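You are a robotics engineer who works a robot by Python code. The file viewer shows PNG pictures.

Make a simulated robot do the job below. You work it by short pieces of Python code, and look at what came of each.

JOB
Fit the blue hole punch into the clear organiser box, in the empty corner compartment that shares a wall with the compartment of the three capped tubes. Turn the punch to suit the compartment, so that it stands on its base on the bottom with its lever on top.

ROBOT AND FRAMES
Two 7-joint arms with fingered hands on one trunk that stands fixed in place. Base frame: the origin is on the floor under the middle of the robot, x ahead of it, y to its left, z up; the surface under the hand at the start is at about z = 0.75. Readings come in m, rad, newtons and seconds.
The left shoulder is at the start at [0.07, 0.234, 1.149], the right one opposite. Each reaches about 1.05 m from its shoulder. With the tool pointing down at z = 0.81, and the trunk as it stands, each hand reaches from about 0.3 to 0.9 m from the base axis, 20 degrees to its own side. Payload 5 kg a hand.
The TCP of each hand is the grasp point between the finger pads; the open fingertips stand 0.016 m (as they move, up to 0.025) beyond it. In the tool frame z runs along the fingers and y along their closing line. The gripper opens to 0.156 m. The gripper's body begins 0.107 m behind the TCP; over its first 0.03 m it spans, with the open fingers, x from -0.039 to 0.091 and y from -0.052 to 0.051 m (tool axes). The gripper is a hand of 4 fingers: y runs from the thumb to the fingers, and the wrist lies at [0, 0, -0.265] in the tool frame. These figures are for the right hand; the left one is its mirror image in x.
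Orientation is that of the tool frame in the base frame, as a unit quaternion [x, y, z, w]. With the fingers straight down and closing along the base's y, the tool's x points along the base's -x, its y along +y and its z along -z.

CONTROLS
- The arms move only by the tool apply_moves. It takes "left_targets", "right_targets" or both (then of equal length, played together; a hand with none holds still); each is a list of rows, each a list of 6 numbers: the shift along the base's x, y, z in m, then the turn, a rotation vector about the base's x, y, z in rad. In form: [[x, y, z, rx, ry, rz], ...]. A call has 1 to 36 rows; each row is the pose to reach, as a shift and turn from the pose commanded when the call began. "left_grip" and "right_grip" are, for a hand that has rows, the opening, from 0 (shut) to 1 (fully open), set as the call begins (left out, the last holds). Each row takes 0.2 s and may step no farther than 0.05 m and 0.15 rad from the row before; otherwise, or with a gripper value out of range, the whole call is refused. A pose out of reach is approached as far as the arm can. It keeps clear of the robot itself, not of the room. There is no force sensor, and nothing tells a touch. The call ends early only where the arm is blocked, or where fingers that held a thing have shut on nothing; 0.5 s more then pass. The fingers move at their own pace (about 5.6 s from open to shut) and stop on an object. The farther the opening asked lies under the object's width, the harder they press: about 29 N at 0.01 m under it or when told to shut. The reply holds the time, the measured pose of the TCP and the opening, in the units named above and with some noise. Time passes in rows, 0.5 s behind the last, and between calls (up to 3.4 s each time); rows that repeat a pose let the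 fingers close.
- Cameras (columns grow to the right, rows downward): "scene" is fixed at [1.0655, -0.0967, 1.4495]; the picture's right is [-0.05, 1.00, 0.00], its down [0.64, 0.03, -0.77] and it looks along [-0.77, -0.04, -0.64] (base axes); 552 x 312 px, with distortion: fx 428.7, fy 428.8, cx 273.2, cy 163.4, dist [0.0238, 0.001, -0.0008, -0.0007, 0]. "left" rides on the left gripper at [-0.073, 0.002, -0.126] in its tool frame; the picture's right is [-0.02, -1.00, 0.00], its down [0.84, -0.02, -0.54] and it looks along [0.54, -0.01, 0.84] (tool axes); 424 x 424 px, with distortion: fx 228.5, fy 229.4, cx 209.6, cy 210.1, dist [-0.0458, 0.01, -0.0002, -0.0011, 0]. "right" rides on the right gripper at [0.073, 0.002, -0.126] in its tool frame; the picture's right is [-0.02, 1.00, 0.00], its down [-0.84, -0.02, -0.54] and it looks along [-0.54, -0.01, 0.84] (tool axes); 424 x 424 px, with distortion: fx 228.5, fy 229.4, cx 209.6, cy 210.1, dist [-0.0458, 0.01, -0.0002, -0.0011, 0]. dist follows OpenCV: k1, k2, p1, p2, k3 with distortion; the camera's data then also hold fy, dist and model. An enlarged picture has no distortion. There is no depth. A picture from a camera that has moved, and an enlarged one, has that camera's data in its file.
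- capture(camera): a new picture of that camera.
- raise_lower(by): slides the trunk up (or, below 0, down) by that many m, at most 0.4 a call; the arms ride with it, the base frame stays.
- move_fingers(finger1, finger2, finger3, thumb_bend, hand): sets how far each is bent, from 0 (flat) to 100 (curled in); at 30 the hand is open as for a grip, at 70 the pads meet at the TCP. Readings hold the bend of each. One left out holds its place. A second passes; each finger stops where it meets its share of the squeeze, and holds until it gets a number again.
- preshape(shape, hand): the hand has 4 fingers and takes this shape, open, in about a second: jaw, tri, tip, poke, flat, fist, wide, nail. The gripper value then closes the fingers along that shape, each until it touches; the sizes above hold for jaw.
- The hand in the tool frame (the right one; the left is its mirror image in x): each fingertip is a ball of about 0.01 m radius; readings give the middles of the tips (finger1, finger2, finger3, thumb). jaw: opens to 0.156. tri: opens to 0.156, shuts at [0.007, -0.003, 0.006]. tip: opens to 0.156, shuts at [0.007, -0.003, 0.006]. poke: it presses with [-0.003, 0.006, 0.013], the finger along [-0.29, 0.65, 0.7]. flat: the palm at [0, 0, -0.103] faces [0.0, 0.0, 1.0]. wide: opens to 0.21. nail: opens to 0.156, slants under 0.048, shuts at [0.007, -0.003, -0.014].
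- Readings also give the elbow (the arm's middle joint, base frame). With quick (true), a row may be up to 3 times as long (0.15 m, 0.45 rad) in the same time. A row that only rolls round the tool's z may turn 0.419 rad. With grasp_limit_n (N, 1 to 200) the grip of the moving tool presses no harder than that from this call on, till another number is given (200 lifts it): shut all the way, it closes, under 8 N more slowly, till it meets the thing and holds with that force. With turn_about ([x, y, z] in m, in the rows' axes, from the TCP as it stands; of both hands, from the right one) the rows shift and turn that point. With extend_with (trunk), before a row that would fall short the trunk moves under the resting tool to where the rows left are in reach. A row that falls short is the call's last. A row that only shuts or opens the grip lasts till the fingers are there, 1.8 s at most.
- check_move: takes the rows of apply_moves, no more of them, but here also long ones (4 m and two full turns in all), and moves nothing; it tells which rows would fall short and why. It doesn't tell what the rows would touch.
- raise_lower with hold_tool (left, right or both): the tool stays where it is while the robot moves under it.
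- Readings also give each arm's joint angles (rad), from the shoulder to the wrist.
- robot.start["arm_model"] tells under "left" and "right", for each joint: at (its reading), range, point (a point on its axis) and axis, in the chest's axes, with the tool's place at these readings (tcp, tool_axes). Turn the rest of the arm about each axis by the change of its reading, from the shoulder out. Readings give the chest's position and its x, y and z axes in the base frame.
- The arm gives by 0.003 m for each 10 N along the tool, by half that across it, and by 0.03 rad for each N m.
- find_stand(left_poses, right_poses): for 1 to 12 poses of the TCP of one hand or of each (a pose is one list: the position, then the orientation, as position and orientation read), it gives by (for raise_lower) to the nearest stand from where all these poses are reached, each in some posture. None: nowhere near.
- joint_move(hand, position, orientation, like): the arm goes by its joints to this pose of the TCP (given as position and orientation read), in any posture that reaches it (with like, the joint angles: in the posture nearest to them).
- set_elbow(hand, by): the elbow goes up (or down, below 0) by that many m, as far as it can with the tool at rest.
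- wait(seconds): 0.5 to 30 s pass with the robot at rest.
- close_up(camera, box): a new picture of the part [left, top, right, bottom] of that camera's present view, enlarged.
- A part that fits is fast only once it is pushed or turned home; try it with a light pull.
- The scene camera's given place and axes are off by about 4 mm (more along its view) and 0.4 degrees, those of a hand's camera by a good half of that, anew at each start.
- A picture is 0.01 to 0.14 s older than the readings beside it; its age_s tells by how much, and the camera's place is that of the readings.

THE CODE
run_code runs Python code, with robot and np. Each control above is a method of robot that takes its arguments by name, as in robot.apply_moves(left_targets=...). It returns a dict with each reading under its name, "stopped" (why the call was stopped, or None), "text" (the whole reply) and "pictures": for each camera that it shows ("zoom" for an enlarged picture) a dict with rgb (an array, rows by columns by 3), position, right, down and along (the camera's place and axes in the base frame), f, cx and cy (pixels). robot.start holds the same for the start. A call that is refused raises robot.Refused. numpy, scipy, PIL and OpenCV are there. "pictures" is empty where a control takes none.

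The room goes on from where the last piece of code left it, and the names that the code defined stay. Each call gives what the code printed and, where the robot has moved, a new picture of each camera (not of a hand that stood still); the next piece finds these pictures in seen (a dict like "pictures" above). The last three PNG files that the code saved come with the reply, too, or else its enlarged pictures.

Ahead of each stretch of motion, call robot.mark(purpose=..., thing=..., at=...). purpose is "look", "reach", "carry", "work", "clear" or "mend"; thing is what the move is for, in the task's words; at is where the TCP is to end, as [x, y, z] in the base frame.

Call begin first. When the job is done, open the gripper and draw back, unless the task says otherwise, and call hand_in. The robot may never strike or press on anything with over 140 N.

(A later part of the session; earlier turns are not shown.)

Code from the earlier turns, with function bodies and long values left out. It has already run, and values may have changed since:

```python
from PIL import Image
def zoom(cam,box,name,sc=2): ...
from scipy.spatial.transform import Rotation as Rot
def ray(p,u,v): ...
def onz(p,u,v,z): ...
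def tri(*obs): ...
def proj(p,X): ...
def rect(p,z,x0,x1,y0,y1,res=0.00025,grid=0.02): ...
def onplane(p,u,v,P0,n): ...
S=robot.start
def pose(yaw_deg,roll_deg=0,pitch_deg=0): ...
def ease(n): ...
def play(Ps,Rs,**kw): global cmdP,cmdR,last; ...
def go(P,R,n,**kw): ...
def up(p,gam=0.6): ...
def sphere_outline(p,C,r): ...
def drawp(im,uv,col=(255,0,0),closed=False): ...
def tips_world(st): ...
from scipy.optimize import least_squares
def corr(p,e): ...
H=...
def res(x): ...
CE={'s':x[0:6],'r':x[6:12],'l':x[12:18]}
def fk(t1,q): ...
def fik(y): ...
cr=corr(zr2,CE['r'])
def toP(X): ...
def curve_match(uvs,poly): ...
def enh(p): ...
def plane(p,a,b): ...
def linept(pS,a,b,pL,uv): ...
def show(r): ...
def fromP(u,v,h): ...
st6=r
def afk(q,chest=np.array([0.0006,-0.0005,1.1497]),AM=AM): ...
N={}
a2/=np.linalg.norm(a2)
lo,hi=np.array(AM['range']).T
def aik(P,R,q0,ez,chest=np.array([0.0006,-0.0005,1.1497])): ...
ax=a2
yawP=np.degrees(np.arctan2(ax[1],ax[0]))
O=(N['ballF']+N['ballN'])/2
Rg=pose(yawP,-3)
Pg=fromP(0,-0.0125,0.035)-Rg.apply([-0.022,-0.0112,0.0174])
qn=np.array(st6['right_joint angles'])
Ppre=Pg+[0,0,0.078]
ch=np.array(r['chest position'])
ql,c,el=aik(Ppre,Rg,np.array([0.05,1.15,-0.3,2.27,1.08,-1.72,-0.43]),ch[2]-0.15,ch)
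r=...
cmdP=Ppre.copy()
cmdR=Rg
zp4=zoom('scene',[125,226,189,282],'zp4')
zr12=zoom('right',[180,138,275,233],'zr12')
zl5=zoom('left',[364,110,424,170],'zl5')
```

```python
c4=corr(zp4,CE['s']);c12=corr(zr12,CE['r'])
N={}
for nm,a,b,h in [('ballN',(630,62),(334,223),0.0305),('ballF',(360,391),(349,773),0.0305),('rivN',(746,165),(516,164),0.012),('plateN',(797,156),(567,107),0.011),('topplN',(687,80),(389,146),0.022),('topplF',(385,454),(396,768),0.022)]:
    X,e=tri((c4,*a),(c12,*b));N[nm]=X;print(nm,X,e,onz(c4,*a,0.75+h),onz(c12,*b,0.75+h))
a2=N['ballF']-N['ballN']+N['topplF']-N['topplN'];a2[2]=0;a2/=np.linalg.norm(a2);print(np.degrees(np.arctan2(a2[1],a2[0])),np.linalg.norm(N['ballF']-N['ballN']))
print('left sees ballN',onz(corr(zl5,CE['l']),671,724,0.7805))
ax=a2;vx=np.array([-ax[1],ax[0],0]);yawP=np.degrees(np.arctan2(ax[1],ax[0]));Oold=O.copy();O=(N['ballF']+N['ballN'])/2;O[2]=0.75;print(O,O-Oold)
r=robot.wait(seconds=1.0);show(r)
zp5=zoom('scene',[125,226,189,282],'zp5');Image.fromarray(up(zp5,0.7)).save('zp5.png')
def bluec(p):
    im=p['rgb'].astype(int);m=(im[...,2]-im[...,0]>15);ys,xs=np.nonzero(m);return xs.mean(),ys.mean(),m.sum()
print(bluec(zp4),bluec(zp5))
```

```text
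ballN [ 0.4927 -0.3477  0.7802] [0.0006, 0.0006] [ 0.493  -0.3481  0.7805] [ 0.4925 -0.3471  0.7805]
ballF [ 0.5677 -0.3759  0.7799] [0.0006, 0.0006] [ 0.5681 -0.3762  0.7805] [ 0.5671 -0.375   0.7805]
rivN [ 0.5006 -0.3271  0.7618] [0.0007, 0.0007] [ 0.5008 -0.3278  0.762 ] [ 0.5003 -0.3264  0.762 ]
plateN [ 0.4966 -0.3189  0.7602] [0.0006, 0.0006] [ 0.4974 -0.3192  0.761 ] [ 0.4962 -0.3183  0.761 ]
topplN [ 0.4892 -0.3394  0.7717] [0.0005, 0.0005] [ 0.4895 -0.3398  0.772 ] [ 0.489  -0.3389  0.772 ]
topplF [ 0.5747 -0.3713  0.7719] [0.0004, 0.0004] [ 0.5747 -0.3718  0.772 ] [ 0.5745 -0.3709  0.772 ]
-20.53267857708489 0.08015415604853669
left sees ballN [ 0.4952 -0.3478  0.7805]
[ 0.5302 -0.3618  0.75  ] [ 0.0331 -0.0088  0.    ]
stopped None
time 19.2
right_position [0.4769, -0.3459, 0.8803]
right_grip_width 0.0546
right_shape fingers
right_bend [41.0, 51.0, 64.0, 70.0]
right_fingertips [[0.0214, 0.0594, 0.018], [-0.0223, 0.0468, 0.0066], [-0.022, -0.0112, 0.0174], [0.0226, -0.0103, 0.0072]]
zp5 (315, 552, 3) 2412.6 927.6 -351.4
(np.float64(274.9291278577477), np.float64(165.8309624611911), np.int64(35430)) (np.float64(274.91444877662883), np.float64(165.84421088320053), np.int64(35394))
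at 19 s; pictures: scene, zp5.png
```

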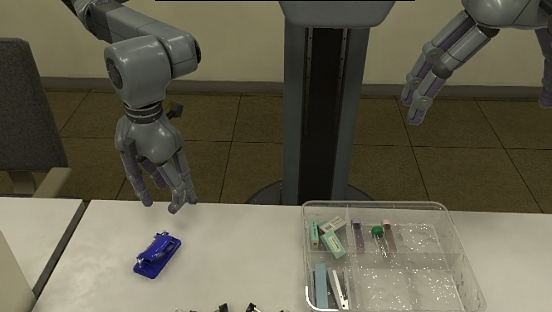

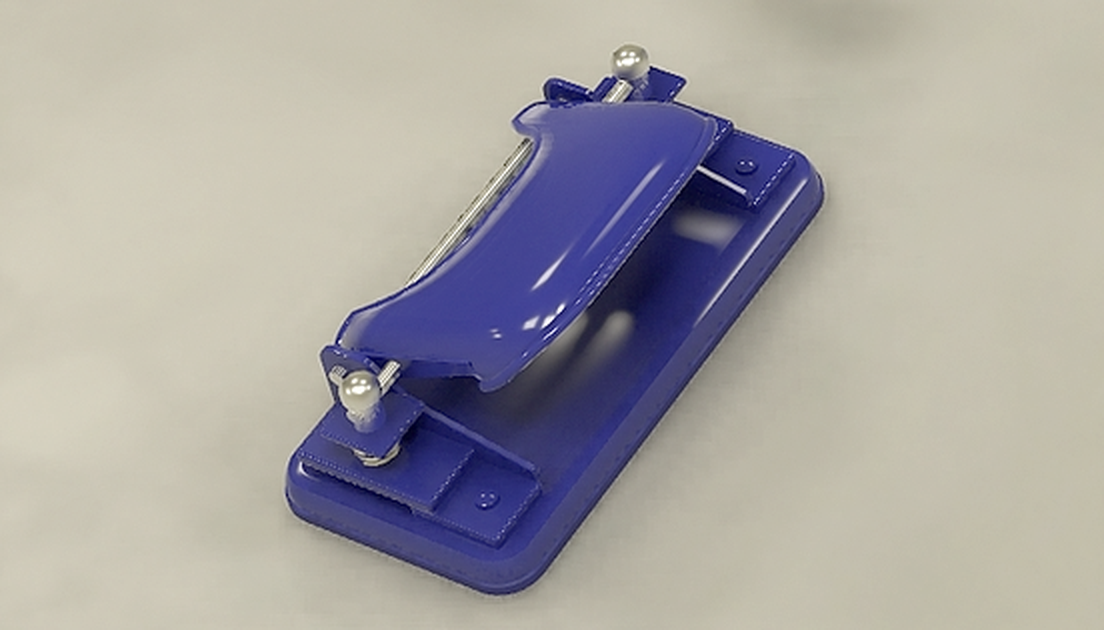

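```python
Rg=pose(yawP,-3);Pg=fromP(0,-0.0118,0.035)-Rg.apply([-0.022,-0.0112,0.0174]);print(Pg)
robot.mark(purpose='reach',thing='blue hole punch',at=[float(v) for v in Pg])
def sm(t):t=np.clip(t,0,1);return t*t*(3-2*t)
n=12;t=np.arange(1,n+1)/n;Ps=[];Rs=[];rv=(Rg*cmdR.inv()).as_rotvec()
for k in t:
    a=sm(k/0.5);b=1-(1-sm(k))**1.2
    Ps.append(np.r_[cmdP[:2]+(Pg-cmdP)[:2]*a,cmdP[2]+(Pg-cmdP)[2]*b]);Rs.append(Rot.from_rotvec(rv*a)*cmdR)
print(np.array(Ps)-Pg)
r=play(Ps,Rs,grasp_limit_n=20);st8=r
print([toP(X) for X in tips_world(r)])
zp6=zoom('scene',[118,205,208,285],'zp6');Image.fromarray(up(zp6,0.7)).save('zp6.png')
zr13=zoom('right',[150,115,300,265],'zr13');Image.fromarray(up(zr13)).save('zr13.png')
zl6=zoom('left',[364,110,424,170],'zl6');Image.fromarray(up(zl6,0.7)).save('zl6.png')
```

```text
[ 0.5097 -0.3538  0.8018]
[[-0.0306  0.0081  0.0762]
 [-0.0245  0.0065  0.0711]
 [-0.0165  0.0044  0.0636]
 [-0.0086  0.0023  0.0544]
 [-0.0025  0.0007  0.0443]
 [ 0.      0.      0.034 ]
 [ 0.      0.      0.0241]
 [ 0.      0.      0.0154]
 [ 0.      0.      0.0084]
 [ 0.      0.      0.0034]
 [ 0.      0.      0.0007]
 [ 0.      0.      0.    ]]
stopped None
time 22.1
right_position [0.5116, -0.3537, 0.8022]
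right_orientation [0.18, 0.983, -0.026, -0.006]
right_grip_width 0.0542
right_bend [43.0, 51.0, 64.0, 70.0]
right_fingertips [[0.0222, 0.0597, 0.0142], [-0.0223, 0.0468, 0.0066], [-0.022, -0.0112, 0.0174], [0.0226, -0.0103, 0.0072]]
right_joint angles [0.141, 1.04, -0.487, 2.072, 0.935, -1.618, -0.539]
right_elbow [0.1283, -0.5289, 1.084]
left_position [0.598, 0.1471, 1.1624]
chest position [0.0008, 0.0002, 1.2683]
pos err [0.0019 0.0001 0.0004] rot err [-0.0001  0.0026 -0.0039]
[array([-0.0423,  0.06  ,  0.0349]), array([0.0022, 0.0473, 0.0431]), array([ 0.0016, -0.0112,  0.0354]), array([-0.0429, -0.0096,  0.0456])]
zp6 (315, 552, 3) 1687.6 708.0 -163.4
zr13 (424, 424, 3) 637.2 167.7 268.8
zl6 (424, 424, 3) 1467.7 -1015.4 677.0
at 22 s; pictures: scene, right, zp6.png, zr13.png, zl6.png
```

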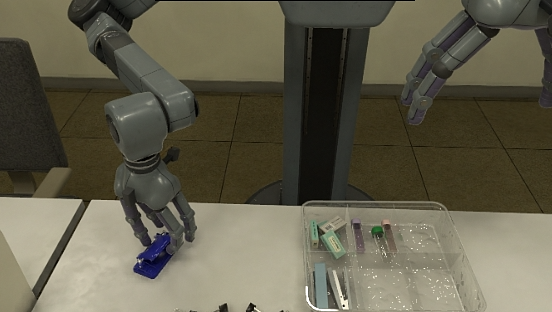

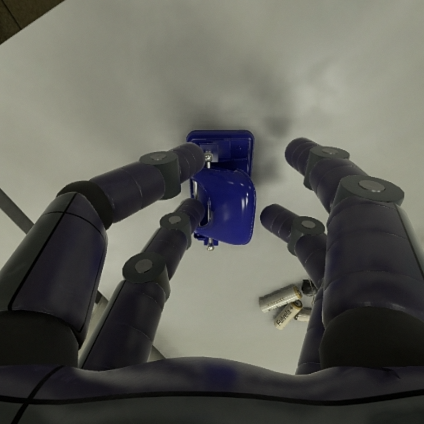

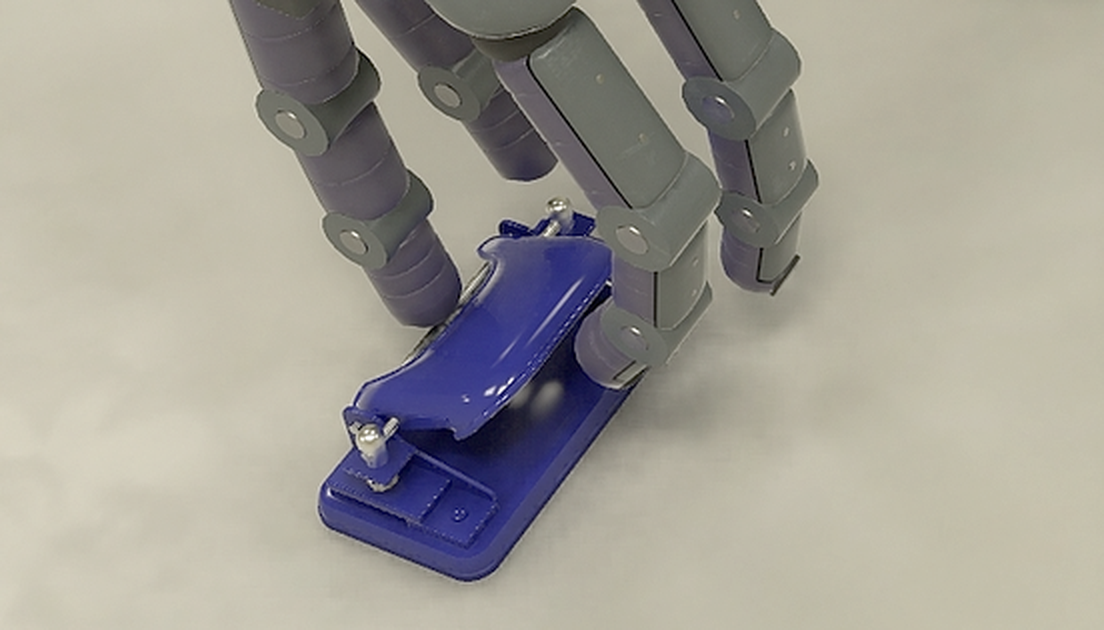

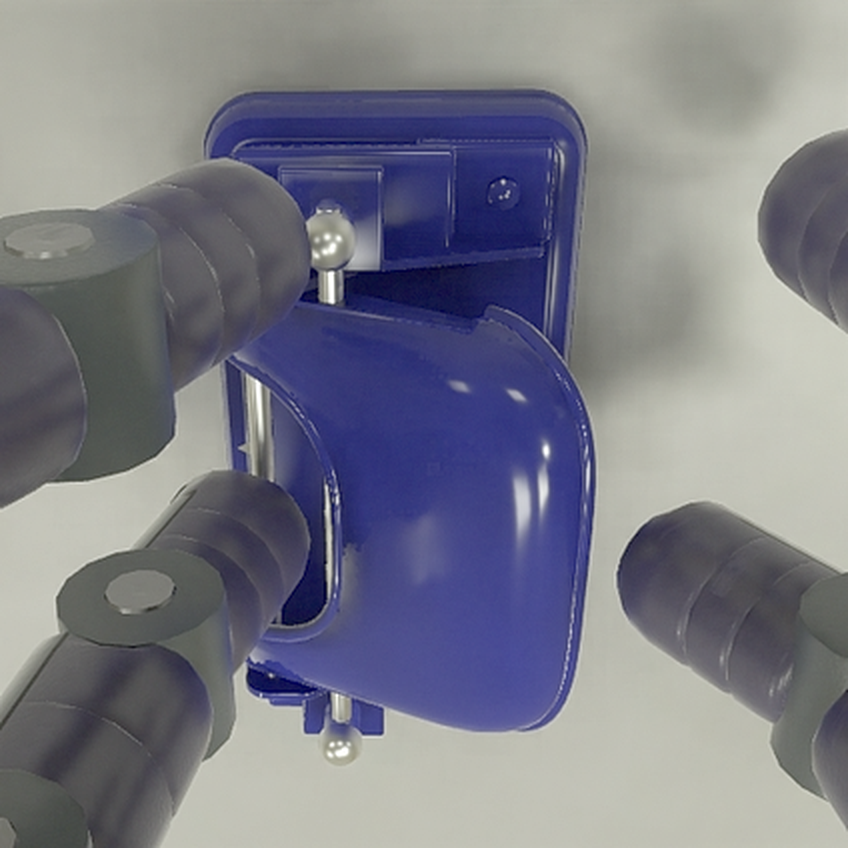

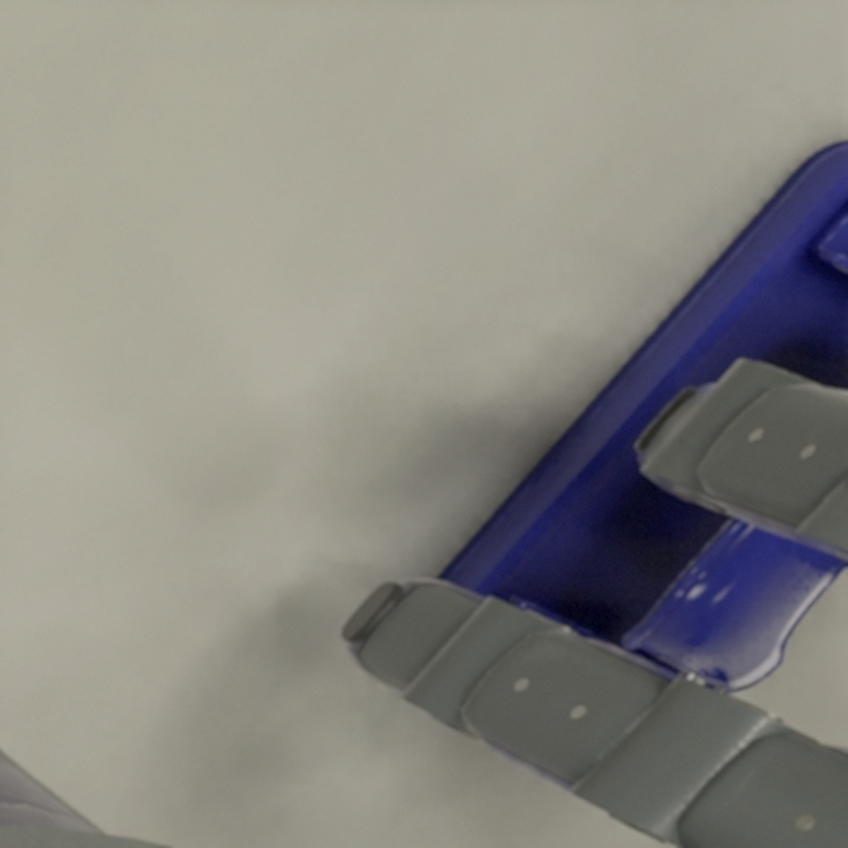

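```python
MP={'ballN':(-0.040,0,0.0305),'ballF':(0.040,0,0.0305),'rivN':(-0.040,0.0221,0.012),'rivF':(0.040,0.0221,0.012),'plateN':(-0.046,0.0284,0.011),'plateF':(0.046,0.0284,0.011),'topplN':(-0.0459,0.0064,0.022),'topplF':(0.0459,0.0064,0.022)}
def fitpunch(obs,x0):
    def f(x):
        R=Rot.from_euler('xyz',x[3:]).as_matrix();o=[]
        for p,nm,u,v in obs:
            oo,d=ray(p,u,v);o+=list(np.cross(x[:3]+R@np.array(MP[nm])-oo,d))
        return np.array(o)*1000
    s=least_squares(f,x0);return s.x[:3],np.degrees(s.x[3:]),np.sqrt((s.fun**2).mean())
c6=corr(zp6,CE['s']);c13=corr(zr13,CE['r'])
ob=[(c13,'ballN',329,240),(c13,'ballF',340,745),(c13,'rivN',503,191),(c13,'plateN',554,140),(c13,'topplN',383,167),(c13,'topplF',383,734),(c6,'ballN',558,210),(c6,'ballF',370,437),(c6,'rivF',459,514),(c6,'plateF',468,549),(c6,'topplF',388,483)]
print(fitpunch(ob,np.r_[O,0,0,-0.36]),fitpunch(ob[:6],np.r_[O,0,0,-0.36]))
r=robot.move_fingers(finger1=58,finger2=59,hand='right');show(r);st9=r
zp7=zoom('scene',[118,205,208,285],'zp7');Image.fromarray(up(zp7,0.7)).save('zp7.png')
zr14=zoom('right',[150,115,300,265],'zr14');Image.fromarray(up(zr14)).save('zr14.png')
```

```text
(array([ 0.5298, -0.3617,  0.7488]), array([ -0.797 ,  -0.5045, -21.0554]), np.float64(0.6019977920886531)) (array([ 0.5282, -0.3605,  0.7514]), array([ -0.9932,   0.4374, -20.7882]), np.float64(0.1059810453269163))
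stopped None
time 23.4
right_position [0.5107, -0.3522, 0.803]
right_grip_width 0.0388
right_shape fingers
right_bend [52.0, 60.0, 62.0, 70.0]
right_fingertips [[0.0221, 0.0446, 0.0096], [-0.0222, 0.0291, 0.0062], [-0.0218, -0.0167, 0.0176], [0.0226, -0.0103, 0.0072]]
zp7 (315, 552, 3) 1687.6 708.0 -163.4
zr14 (424, 424, 3) 637.2 167.7 268.8
at 23 s; pictures: scene, right, zp7.png, zr14.png
```

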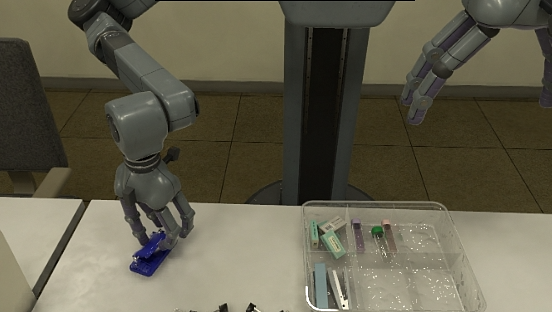

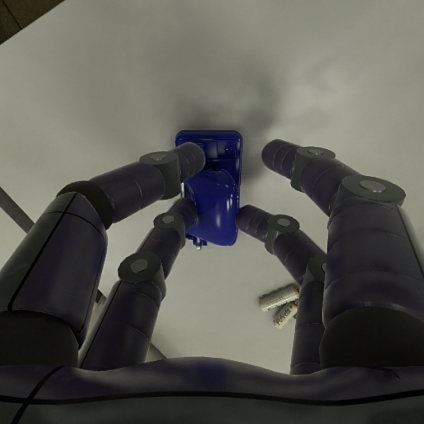

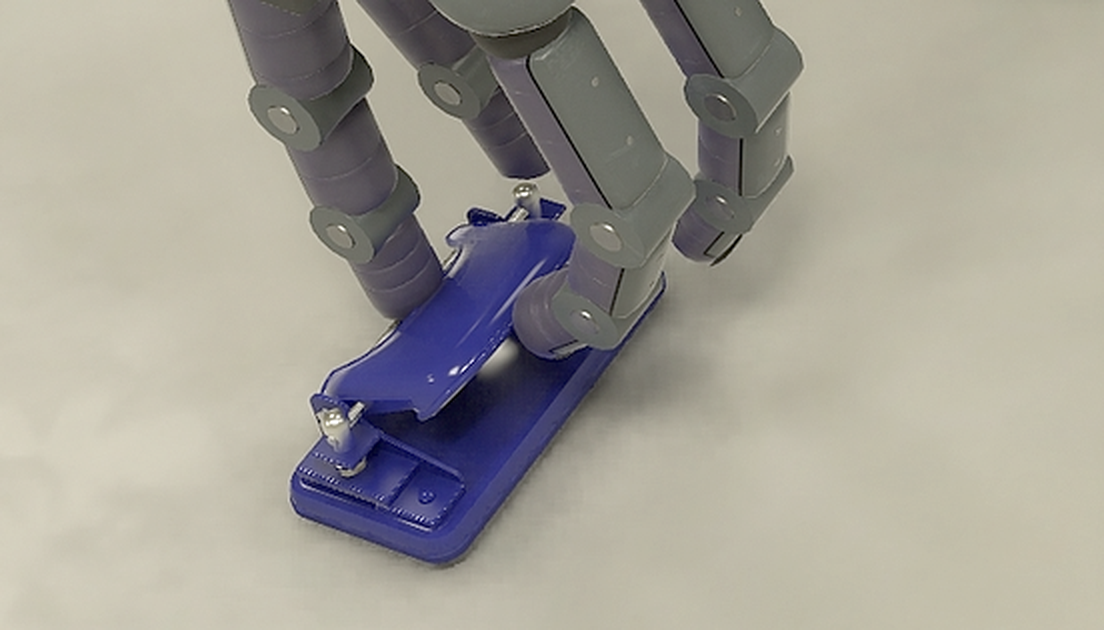

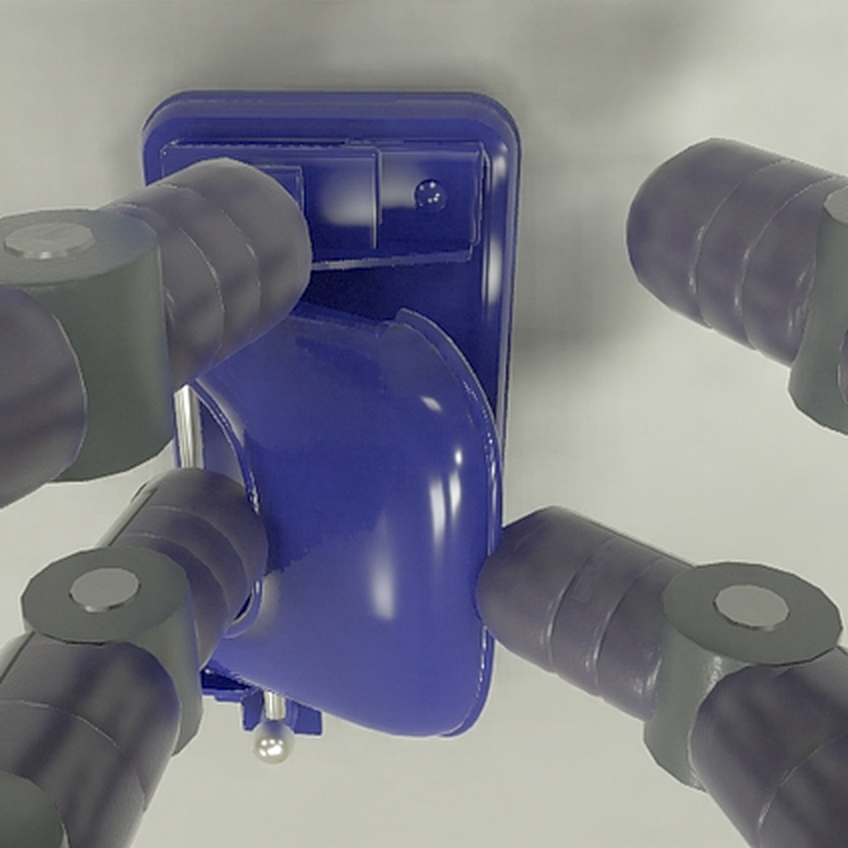

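```python
c7=corr(zp7,CE['s']);c14=corr(zr14,CE['r'])
ob=[(c14,'ballF',273,743),(c14,'rivN',430,195),(c14,'plateN',482,143),(c14,'topplN',303,167),(c14,'topplF',321,735),(c7,'ballN',526,194),(c7,'ballF',334,421),(c7,'rivF',426,496),(c7,'plateF',436,530),(c7,'topplF',354,467)]
for o_ in (ob,):
    P,e,rm=fitpunch(o_,np.r_[O,0,0,-0.36]);print(P,e,rm)
    Rp=Rot.from_euler('xyz',e,degrees=True)
    print(Rp.inv().apply(tips_world(st9)-P))
    print('corner z',(P+Rp.apply([[-.05,-.0185,0],[.05,-.0185,0],[-.05,.034,0],[.05,.034,0]]))[:,2])
zl7=zoom('left',[374,115,424,165],'zl7');Image.fromarray(up(zl7,0.7)).save('zl7.png')
zp8=zoom('scene',[130,228,184,264],'zp8');Image.fromarray(up(zp8,0.6)).save('zp8.png')
```

```text
[ 0.5272 -0.3705  0.7512] [  1.2884  -0.0919 -20.7059] 0.35147911137586624
[[-0.0439  0.0562  0.0385]
 [ 0.0004  0.041   0.043 ]
 [-0.0001 -0.0056  0.0353]
 [-0.0445  0.0016  0.0452]]
corner z [0.7507 0.7509 0.7519 0.7521]
zl7 (424, 424, 3) 1754.8 -1296.2 768.0
zp8 (315, 552, 3) 3752.3 1289.7 -563.9
at 23 s; pictures: zl7.png, zp8.png
```

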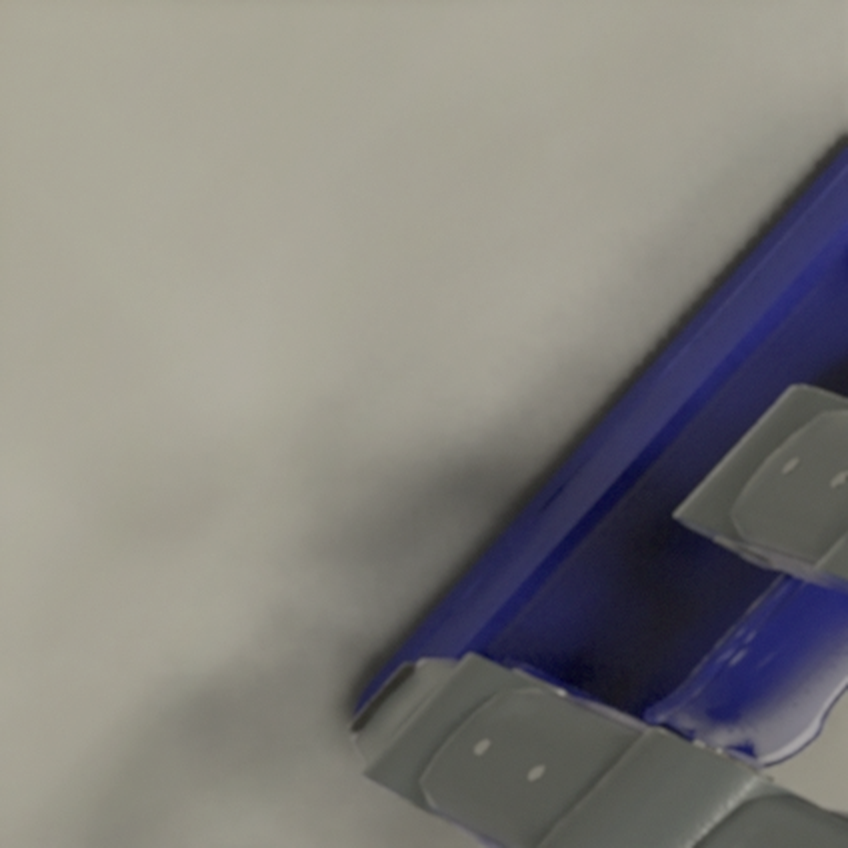

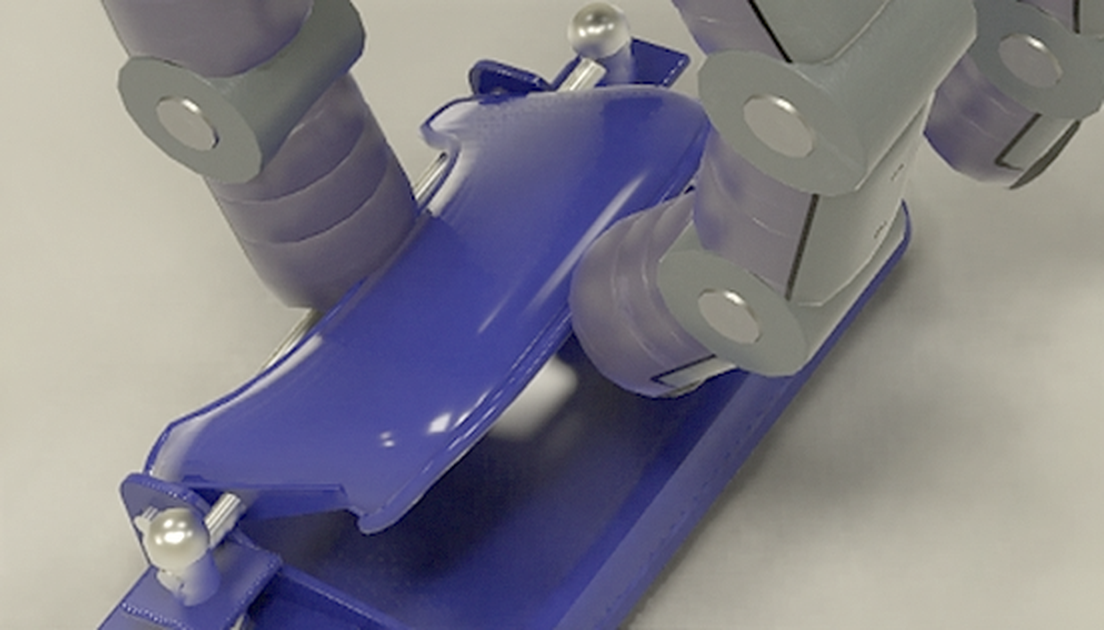

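```python
robot.mark(purpose='carry',thing='blue hole punch',at=[0.46,0.175,0.805])
r=go(cmdP+[0,0.004,0.028],cmdR,5);st10=r
zp9=zoom('scene',[118,200,208,275],'zp9');Image.fromarray(up(zp9,0.7)).save('zp9.png')
zr15=zoom('right',[150,115,300,265],'zr15');Image.fromarray(up(zr15)).save('zr15.png')
```

```text
stopped None
time 24.7
right_position [0.5103, -0.3505, 0.8296]
right_orientation [0.18, 0.983, -0.026, -0.005]
right_grip_width 0.0297
right_bend [57.0, 59.0, 64.0, 70.0]
right_fingertips [[0.0219, 0.0347, 0.0062], [-0.0219, 0.0317, 0.0062], [-0.0218, -0.0117, 0.0167], [0.0224, -0.009, 0.0066]]
right_joint angles [0.159, 1.054, -0.459, 2.114, 0.972, -1.667, -0.52]
right_elbow [0.1326, -0.5339, 1.0894]
left_position [0.5979, 0.1472, 1.1625]
chest position [0.0008, 0.0003, 1.2683]
pos err [ 0.0006 -0.0007 -0.0002] rot err [-0.0004  0.0007 -0.0039]
zp9 (315, 552, 3) 1801.5 737.4 -153.5
zr15 (424, 424, 3) 637.2 167.7 268.8
at 25 s; pictures: scene, right, zp9.png, zr15.png
```

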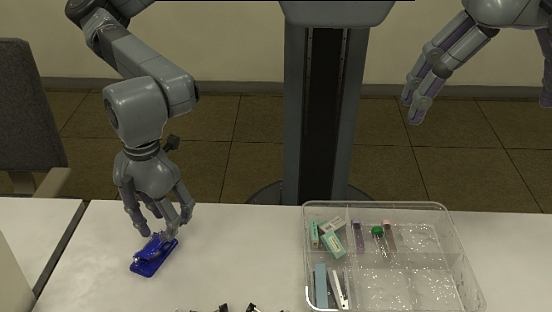

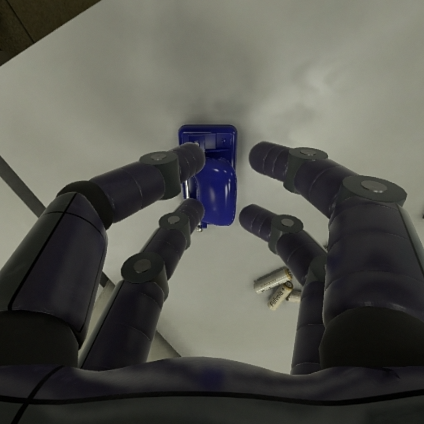

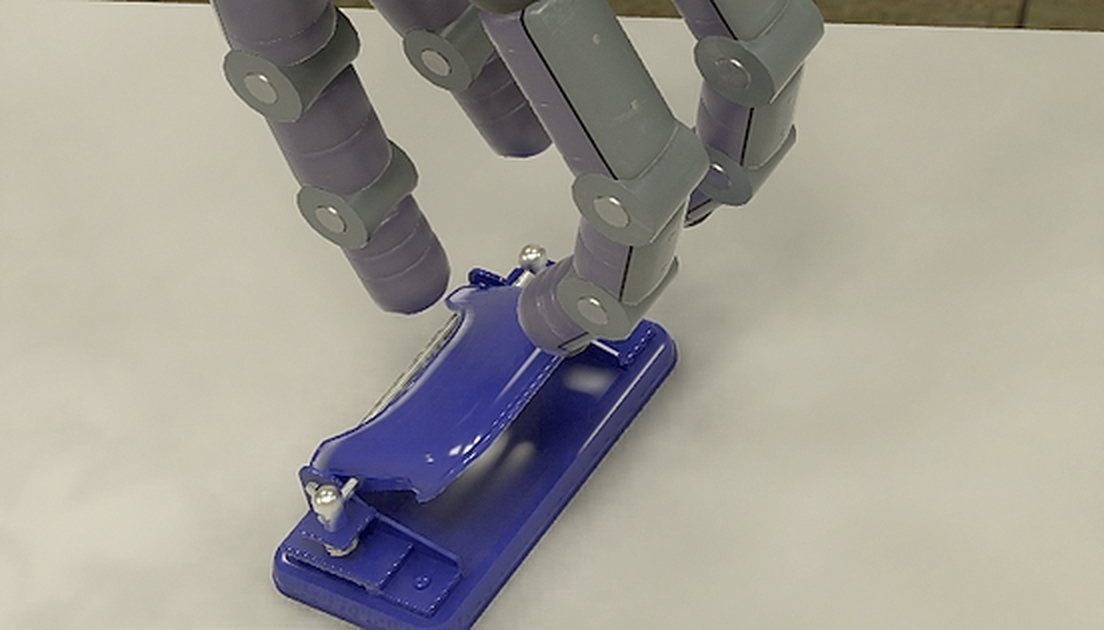

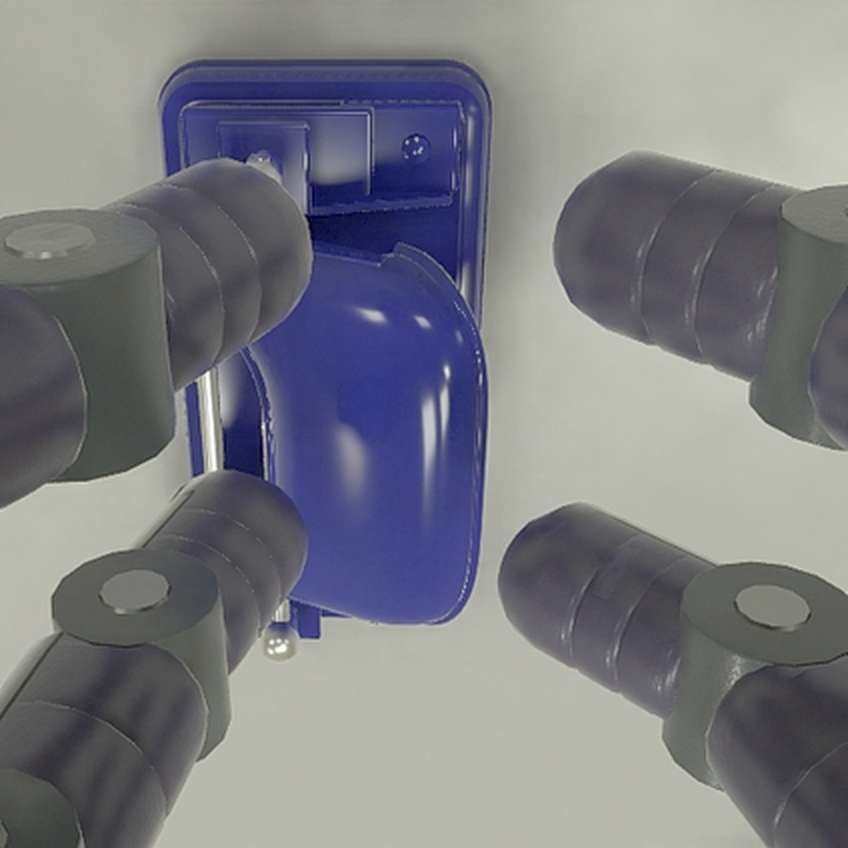

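```python
ims=[]
c8=corr(zp8,CE['s'])
for p in (c8,):
    im=up(p)
    for C in tips_world(st9): drawp(im,sphere_outline(p,C,0.0098))
    Image.fromarray(im).save('o1.png')
for p,st in ((c13,st8),(c14,st9)):
    im=up(p)
    for C in tips_world(st): drawp(im,sphere_outline(p,C,0.0098))
    ims.append(im)
Image.fromarray(np.hstack(ims)).save('o2.png')
zp10=zoom('scene',[122,212,196,280],'zp10',sc=3);im=up(zp10)
for C in tips_world(st10): drawp(im,sphere_outline(corr(zp10,CE['s']),C,0.0098))
Image.fromarray(im).save('zp10.png')
```

```text
zp10 (315, 552, 3) 1986.0 803.1 -224.5
at 25 s; pictures: o1.png, o2.png, zp10.png
```

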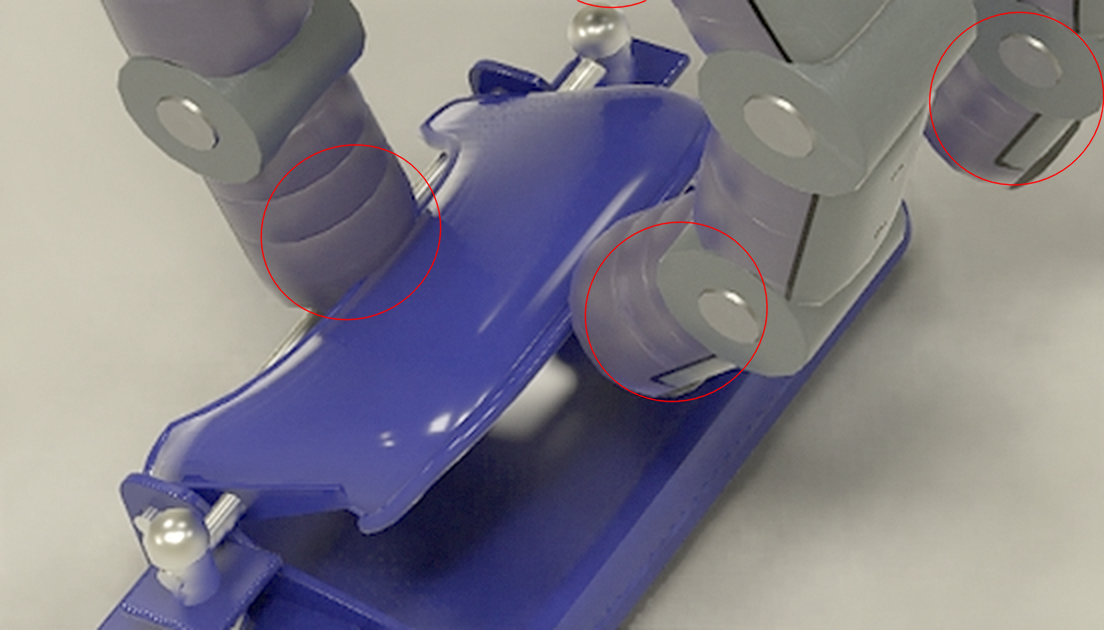

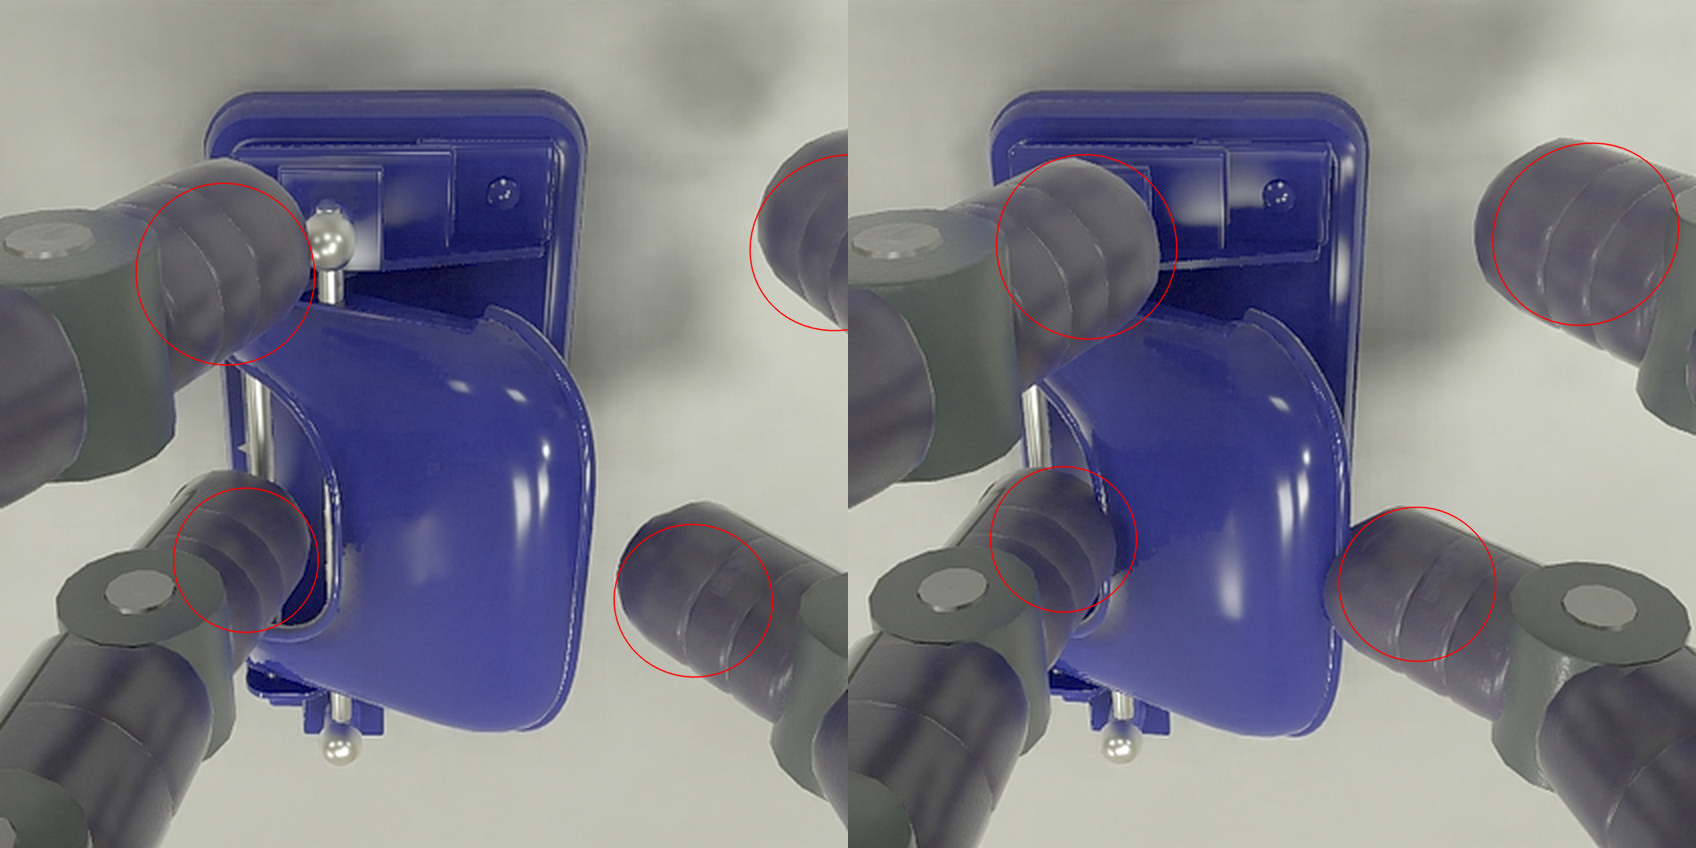

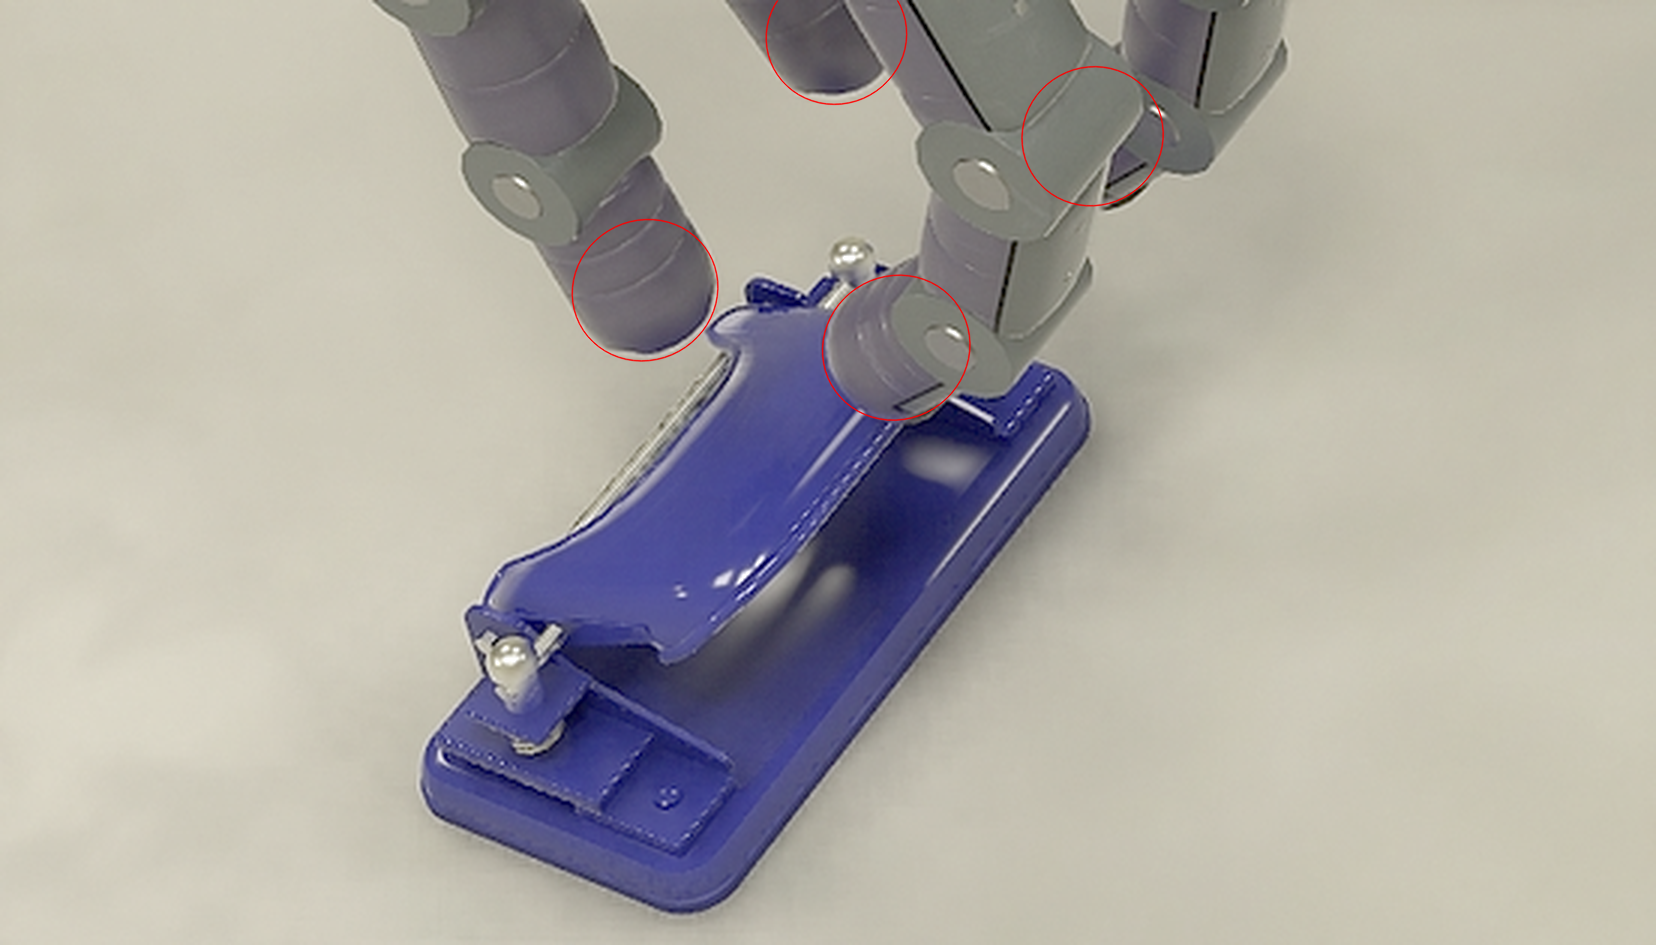

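```python
P2,R2=H['R2']
cam_t=dict(position=R2.T@(cr['position']-P2),right=R2.T@cr['right'],down=R2.T@cr['down'],along=R2.T@cr['along']);print(cam_t)
def intool(p):q=dict(p);q.update(cam_t);return q
def rel(ob,st):
    P,e,rm=fitpunch(ob,np.r_[-0.022,0,0.06,0,np.pi,0]);Rp=Rot.from_euler('xyz',e,degrees=True)
    Rw=Rot.from_quat(st['right_orientation'])*Rp
    print('in tool',P,'rms',round(rm,2),'world',np.array(st['right_position'])+Rot.from_quat(st['right_orientation']).apply(P),Rw.as_euler('xyz',degrees=True))
    print(Rp.inv().apply(np.array(st['right_fingertips'])-P)[1:3]);return P,Rp
t13,t14,t15=intool(zr13),intool(zr14),intool(zr15)
rel([(t13,'ballN',329,240),(t13,'ballF',340,745),(t13,'rivN',503,191),(t13,'plateN',554,140),(t13,'topplN',383,167),(t13,'topplF',383,734)],st8)
rel([(t14,'ballF',273,743),(t14,'rivN',430,195),(t14,'plateN',482,143),(t14,'topplN',303,167),(t14,'topplF',321,735)],st9)
Pt,Rt=rel([(t15,'ballF',279,642),(t15,'rivN',416,148),(t15,'plateN',461,103),(t15,'topplN',309,123),(t15,'topplF',320,638)],st10)
cp=corr(zp10,CE['s'])
bN,bF=onz(cp,852,260,0.7805),onz(cp,512,659,0.7805);print(bN,bF,(bN+bF)/2,np.degrees(np.arctan2(*(bF-bN)[1::-1])))
# lip height again, from the left camera against the right one
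cl5=corr(zl5,CE['l'])
o,n=plane(cl5,(700,545),(790,440));print('lip',toP(onplane(c12,614,520,o,n)))
o,n=plane(cl5,(430,590),(780,190));print('base edge',toP(onplane(c12,602,200,o,n)))
o,n=plane(c4,(600,272),(670,196));print('lip scene',toP(onplane(c12,614,520,o,n)))
o,n=plane(c4,(470,240),(520,183));print('notch scene',toP(onplane(c12,348,520,o,n)))
o,n=plane(c4,(420,270),(520,152));print('rod scene',toP(onplane(c12,264,500,o,n)))
```

```text
{'position': array([ 0.0705,  0.0015, -0.1271]), 'right': array([-0.0209,  0.9998, -0.0042]), 'down': array([-0.84  , -0.0198, -0.5422]), 'along': array([-0.5422, -0.0078,  0.8402])}
in tool [-0.0218  0.0013  0.0503] rms 0.11 world [ 0.5314 -0.3627  0.7518] [ -0.9549   0.3736 -20.8562]
[[ 0.0002  0.0471  0.042 ]
 [ 0.     -0.0113  0.0334]]
in tool [-0.0222 -0.0075  0.0513] rms 0.14 world [ 0.5278 -0.3698  0.7522] [  1.6661  -0.3377 -20.9253]
[[ 0.0001  0.0403  0.0418]
 [-0.0002 -0.0063  0.0344]]
in tool [-0.024  -0.0085  0.0792] rms 0.12 world [ 0.5282 -0.3709  0.7509] [ -0.5832   0.0652 -21.391 ]
[[-0.0026  0.0433  0.0712]
 [-0.0022 -0.0005  0.0626]]
[ 0.4911 -0.3553  0.7805] [ 0.5653 -0.3843  0.7805] [ 0.5282 -0.3698  0.7805] -21.31715553462843
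lip [-0.0056  0.0337  0.04  ]
base edge [-0.0316  0.0345  0.0016]
lip scene [-0.0081  0.0331  0.0444]
notch scene [-0.0037  0.0014  0.0357]
rod scene [-0.0013 -0.0097  0.0257]
at 25 s; pictures: none, as the robot has not moved
```

```python
O=np.array([0.5282,-0.3703,0.75]);yawP=-21.3;ax=np.array([np.cos(np.radians(yawP)),np.sin(np.radians(yawP)),0]);vx=np.array([-ax[1],ax[0],0])
Rg=pose(yawP+0.2,-2.5);Pg=fromP(-0.0007,-0.0103,0.0342)-Rg.apply([-0.022,-0.0114,0.017]);print(Pg,Pg-cmdP)
robot.mark(purpose='mend',thing='blue hole punch',at=[float(v) for v in Pg])
r=robot.move_fingers(finger2=51.5,hand='right');show(r)
n=8;t=np.arange(1,n+1)/n;Ps=[];Rs=[];rv=(Rg*cmdR.inv()).as_rotvec()
for k in t:
    a=sm(k/0.4);b=sm(k)
    Ps.append(np.r_[cmdP[:2]+(Pg-cmdP)[:2]*a,cmdP[2]+(Pg-cmdP)[2]*b]);Rs.append(Rot.from_rotvec(rv*a)*cmdR)
r=play(Ps,Rs);st11=r
print([toP(X) for X in tips_world(r)])
zp11=zoom('scene',[122,220,196,280],'zp11');Image.fromarray(up(zp11,0.7)).save('zp11.png')
zr16=zoom('right',[150,115,300,265],'zr16');Image.fromarray(up(zr16)).save('zr16.png')
```

```text
[ 0.5076 -0.3604  0.8007] [-0.0021 -0.0106 -0.0291]
stopped None
time 25.6
right_position [0.5104, -0.3504, 0.8292]
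right_grip_width 0.0293
right_shape fingers
right_bend [57.0, 51.0, 64.0, 70.0]
right_fingertips [[0.0219, 0.0347, 0.0062], [-0.0218, 0.0457, 0.0069], [-0.0218, -0.0117, 0.0167], [0.022, -0.0103, 0.007]]
stopped None
time 27.6
right_position [0.507, -0.3608, 0.8001]
right_orientation [0.183, 0.983, -0.022, -0.005]
right_grip_width 0.0293
right_bend [57.0, 51.0, 64.0, 70.0]
right_fingertips [[0.0219, 0.0347, 0.0062], [-0.0218, 0.0457, 0.0069], [-0.0218, -0.0117, 0.0167], [0.022, -0.0103, 0.007]]
right_joint angles [0.112, 1.063, -0.463, 2.077, 0.949, -1.59, -0.543]
right_elbow [0.1206, -0.5351, 1.0902]
left_position [0.5979, 0.1471, 1.1625]
chest position [0.0007, 0.0002, 1.2683]
pos err [-0.0006 -0.0004 -0.0006] rot err [-0.0007  0.0022  0.0001]
[array([-0.0452,  0.0355,  0.0424]), array([-0.0016,  0.0466,  0.0411]), array([-0.0014, -0.0112,  0.0339]), array([-0.0452, -0.0095,  0.0436])]
zp11 (315, 552, 3) 2252.4 873.8 -296.8
zr16 (424, 424, 3) 637.2 167.7 268.8
at 28 s; pictures: scene, right, zp11.png, zr16.png
```

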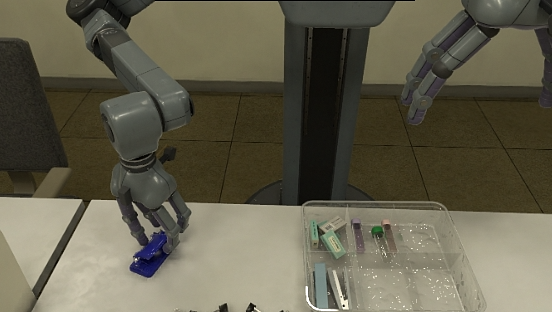

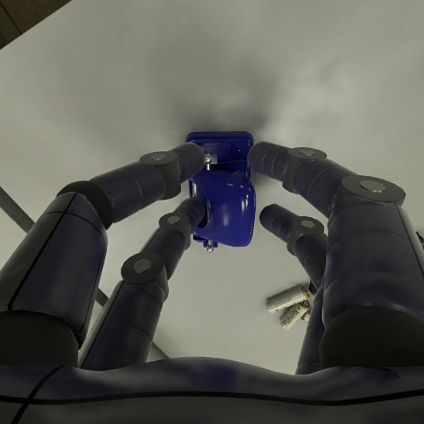

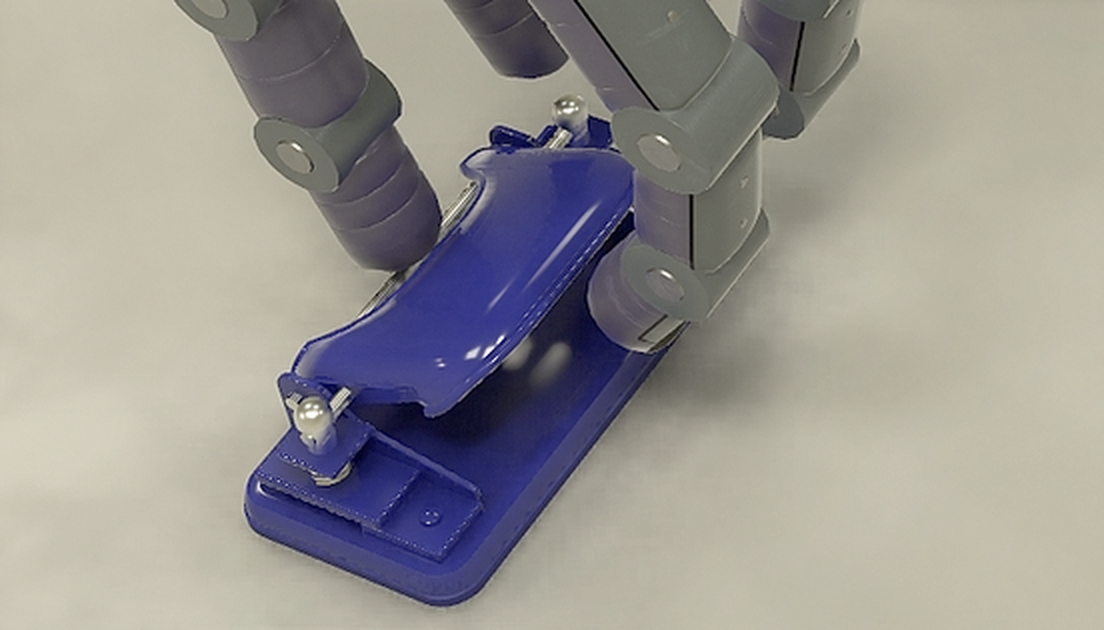

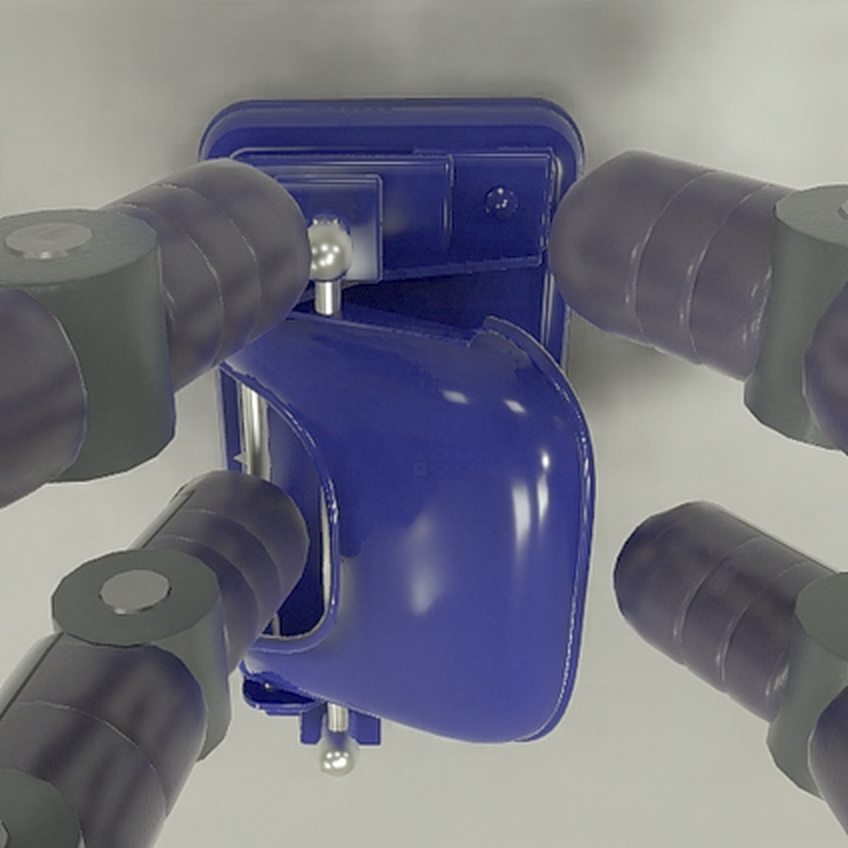

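```python
t16=intool(zr16)
rel([(t16,'ballN',326,251),(t16,'ballF',338,756),(t16,'rivN',501,200),(t16,'plateN',553,149),(t16,'topplN',381,176),(t16,'topplF',381,743)],st11)
c11=corr(zp11,CE['s']);bN,bF=onz(c11,569,111,0.7805),onz(c11,313,414,0.7805);print(bN,bF,(bN+bF)/2)
zr17=zoom('right',[175,180,275,255],'zr17');Image.fromarray(up(zr17)).save('zr17.png')
zp12=zoom('scene',[138,234,160,254],'zp12');Image.fromarray(up(zp12,0.6)).save('zp12.png')
```

```text
in tool [-0.0223  0.0008  0.0485] rms 0.14 world [ 0.5273 -0.3701  0.7516] [ -0.6962   0.5808 -21.2137]
[[-0.0009  0.0462  0.0401]
 [-0.0008 -0.0115  0.0322]]
[ 0.4909 -0.3556  0.7805] [ 0.5654 -0.3843  0.7805] [ 0.5281 -0.3699  0.7805]
zr17 (424, 424, 3) 964.0 146.1 180.5
zp12 (315, 552, 3) 6647.0 2195.1 -1089.3
at 28 s; pictures: zr17.png, zp12.png
```

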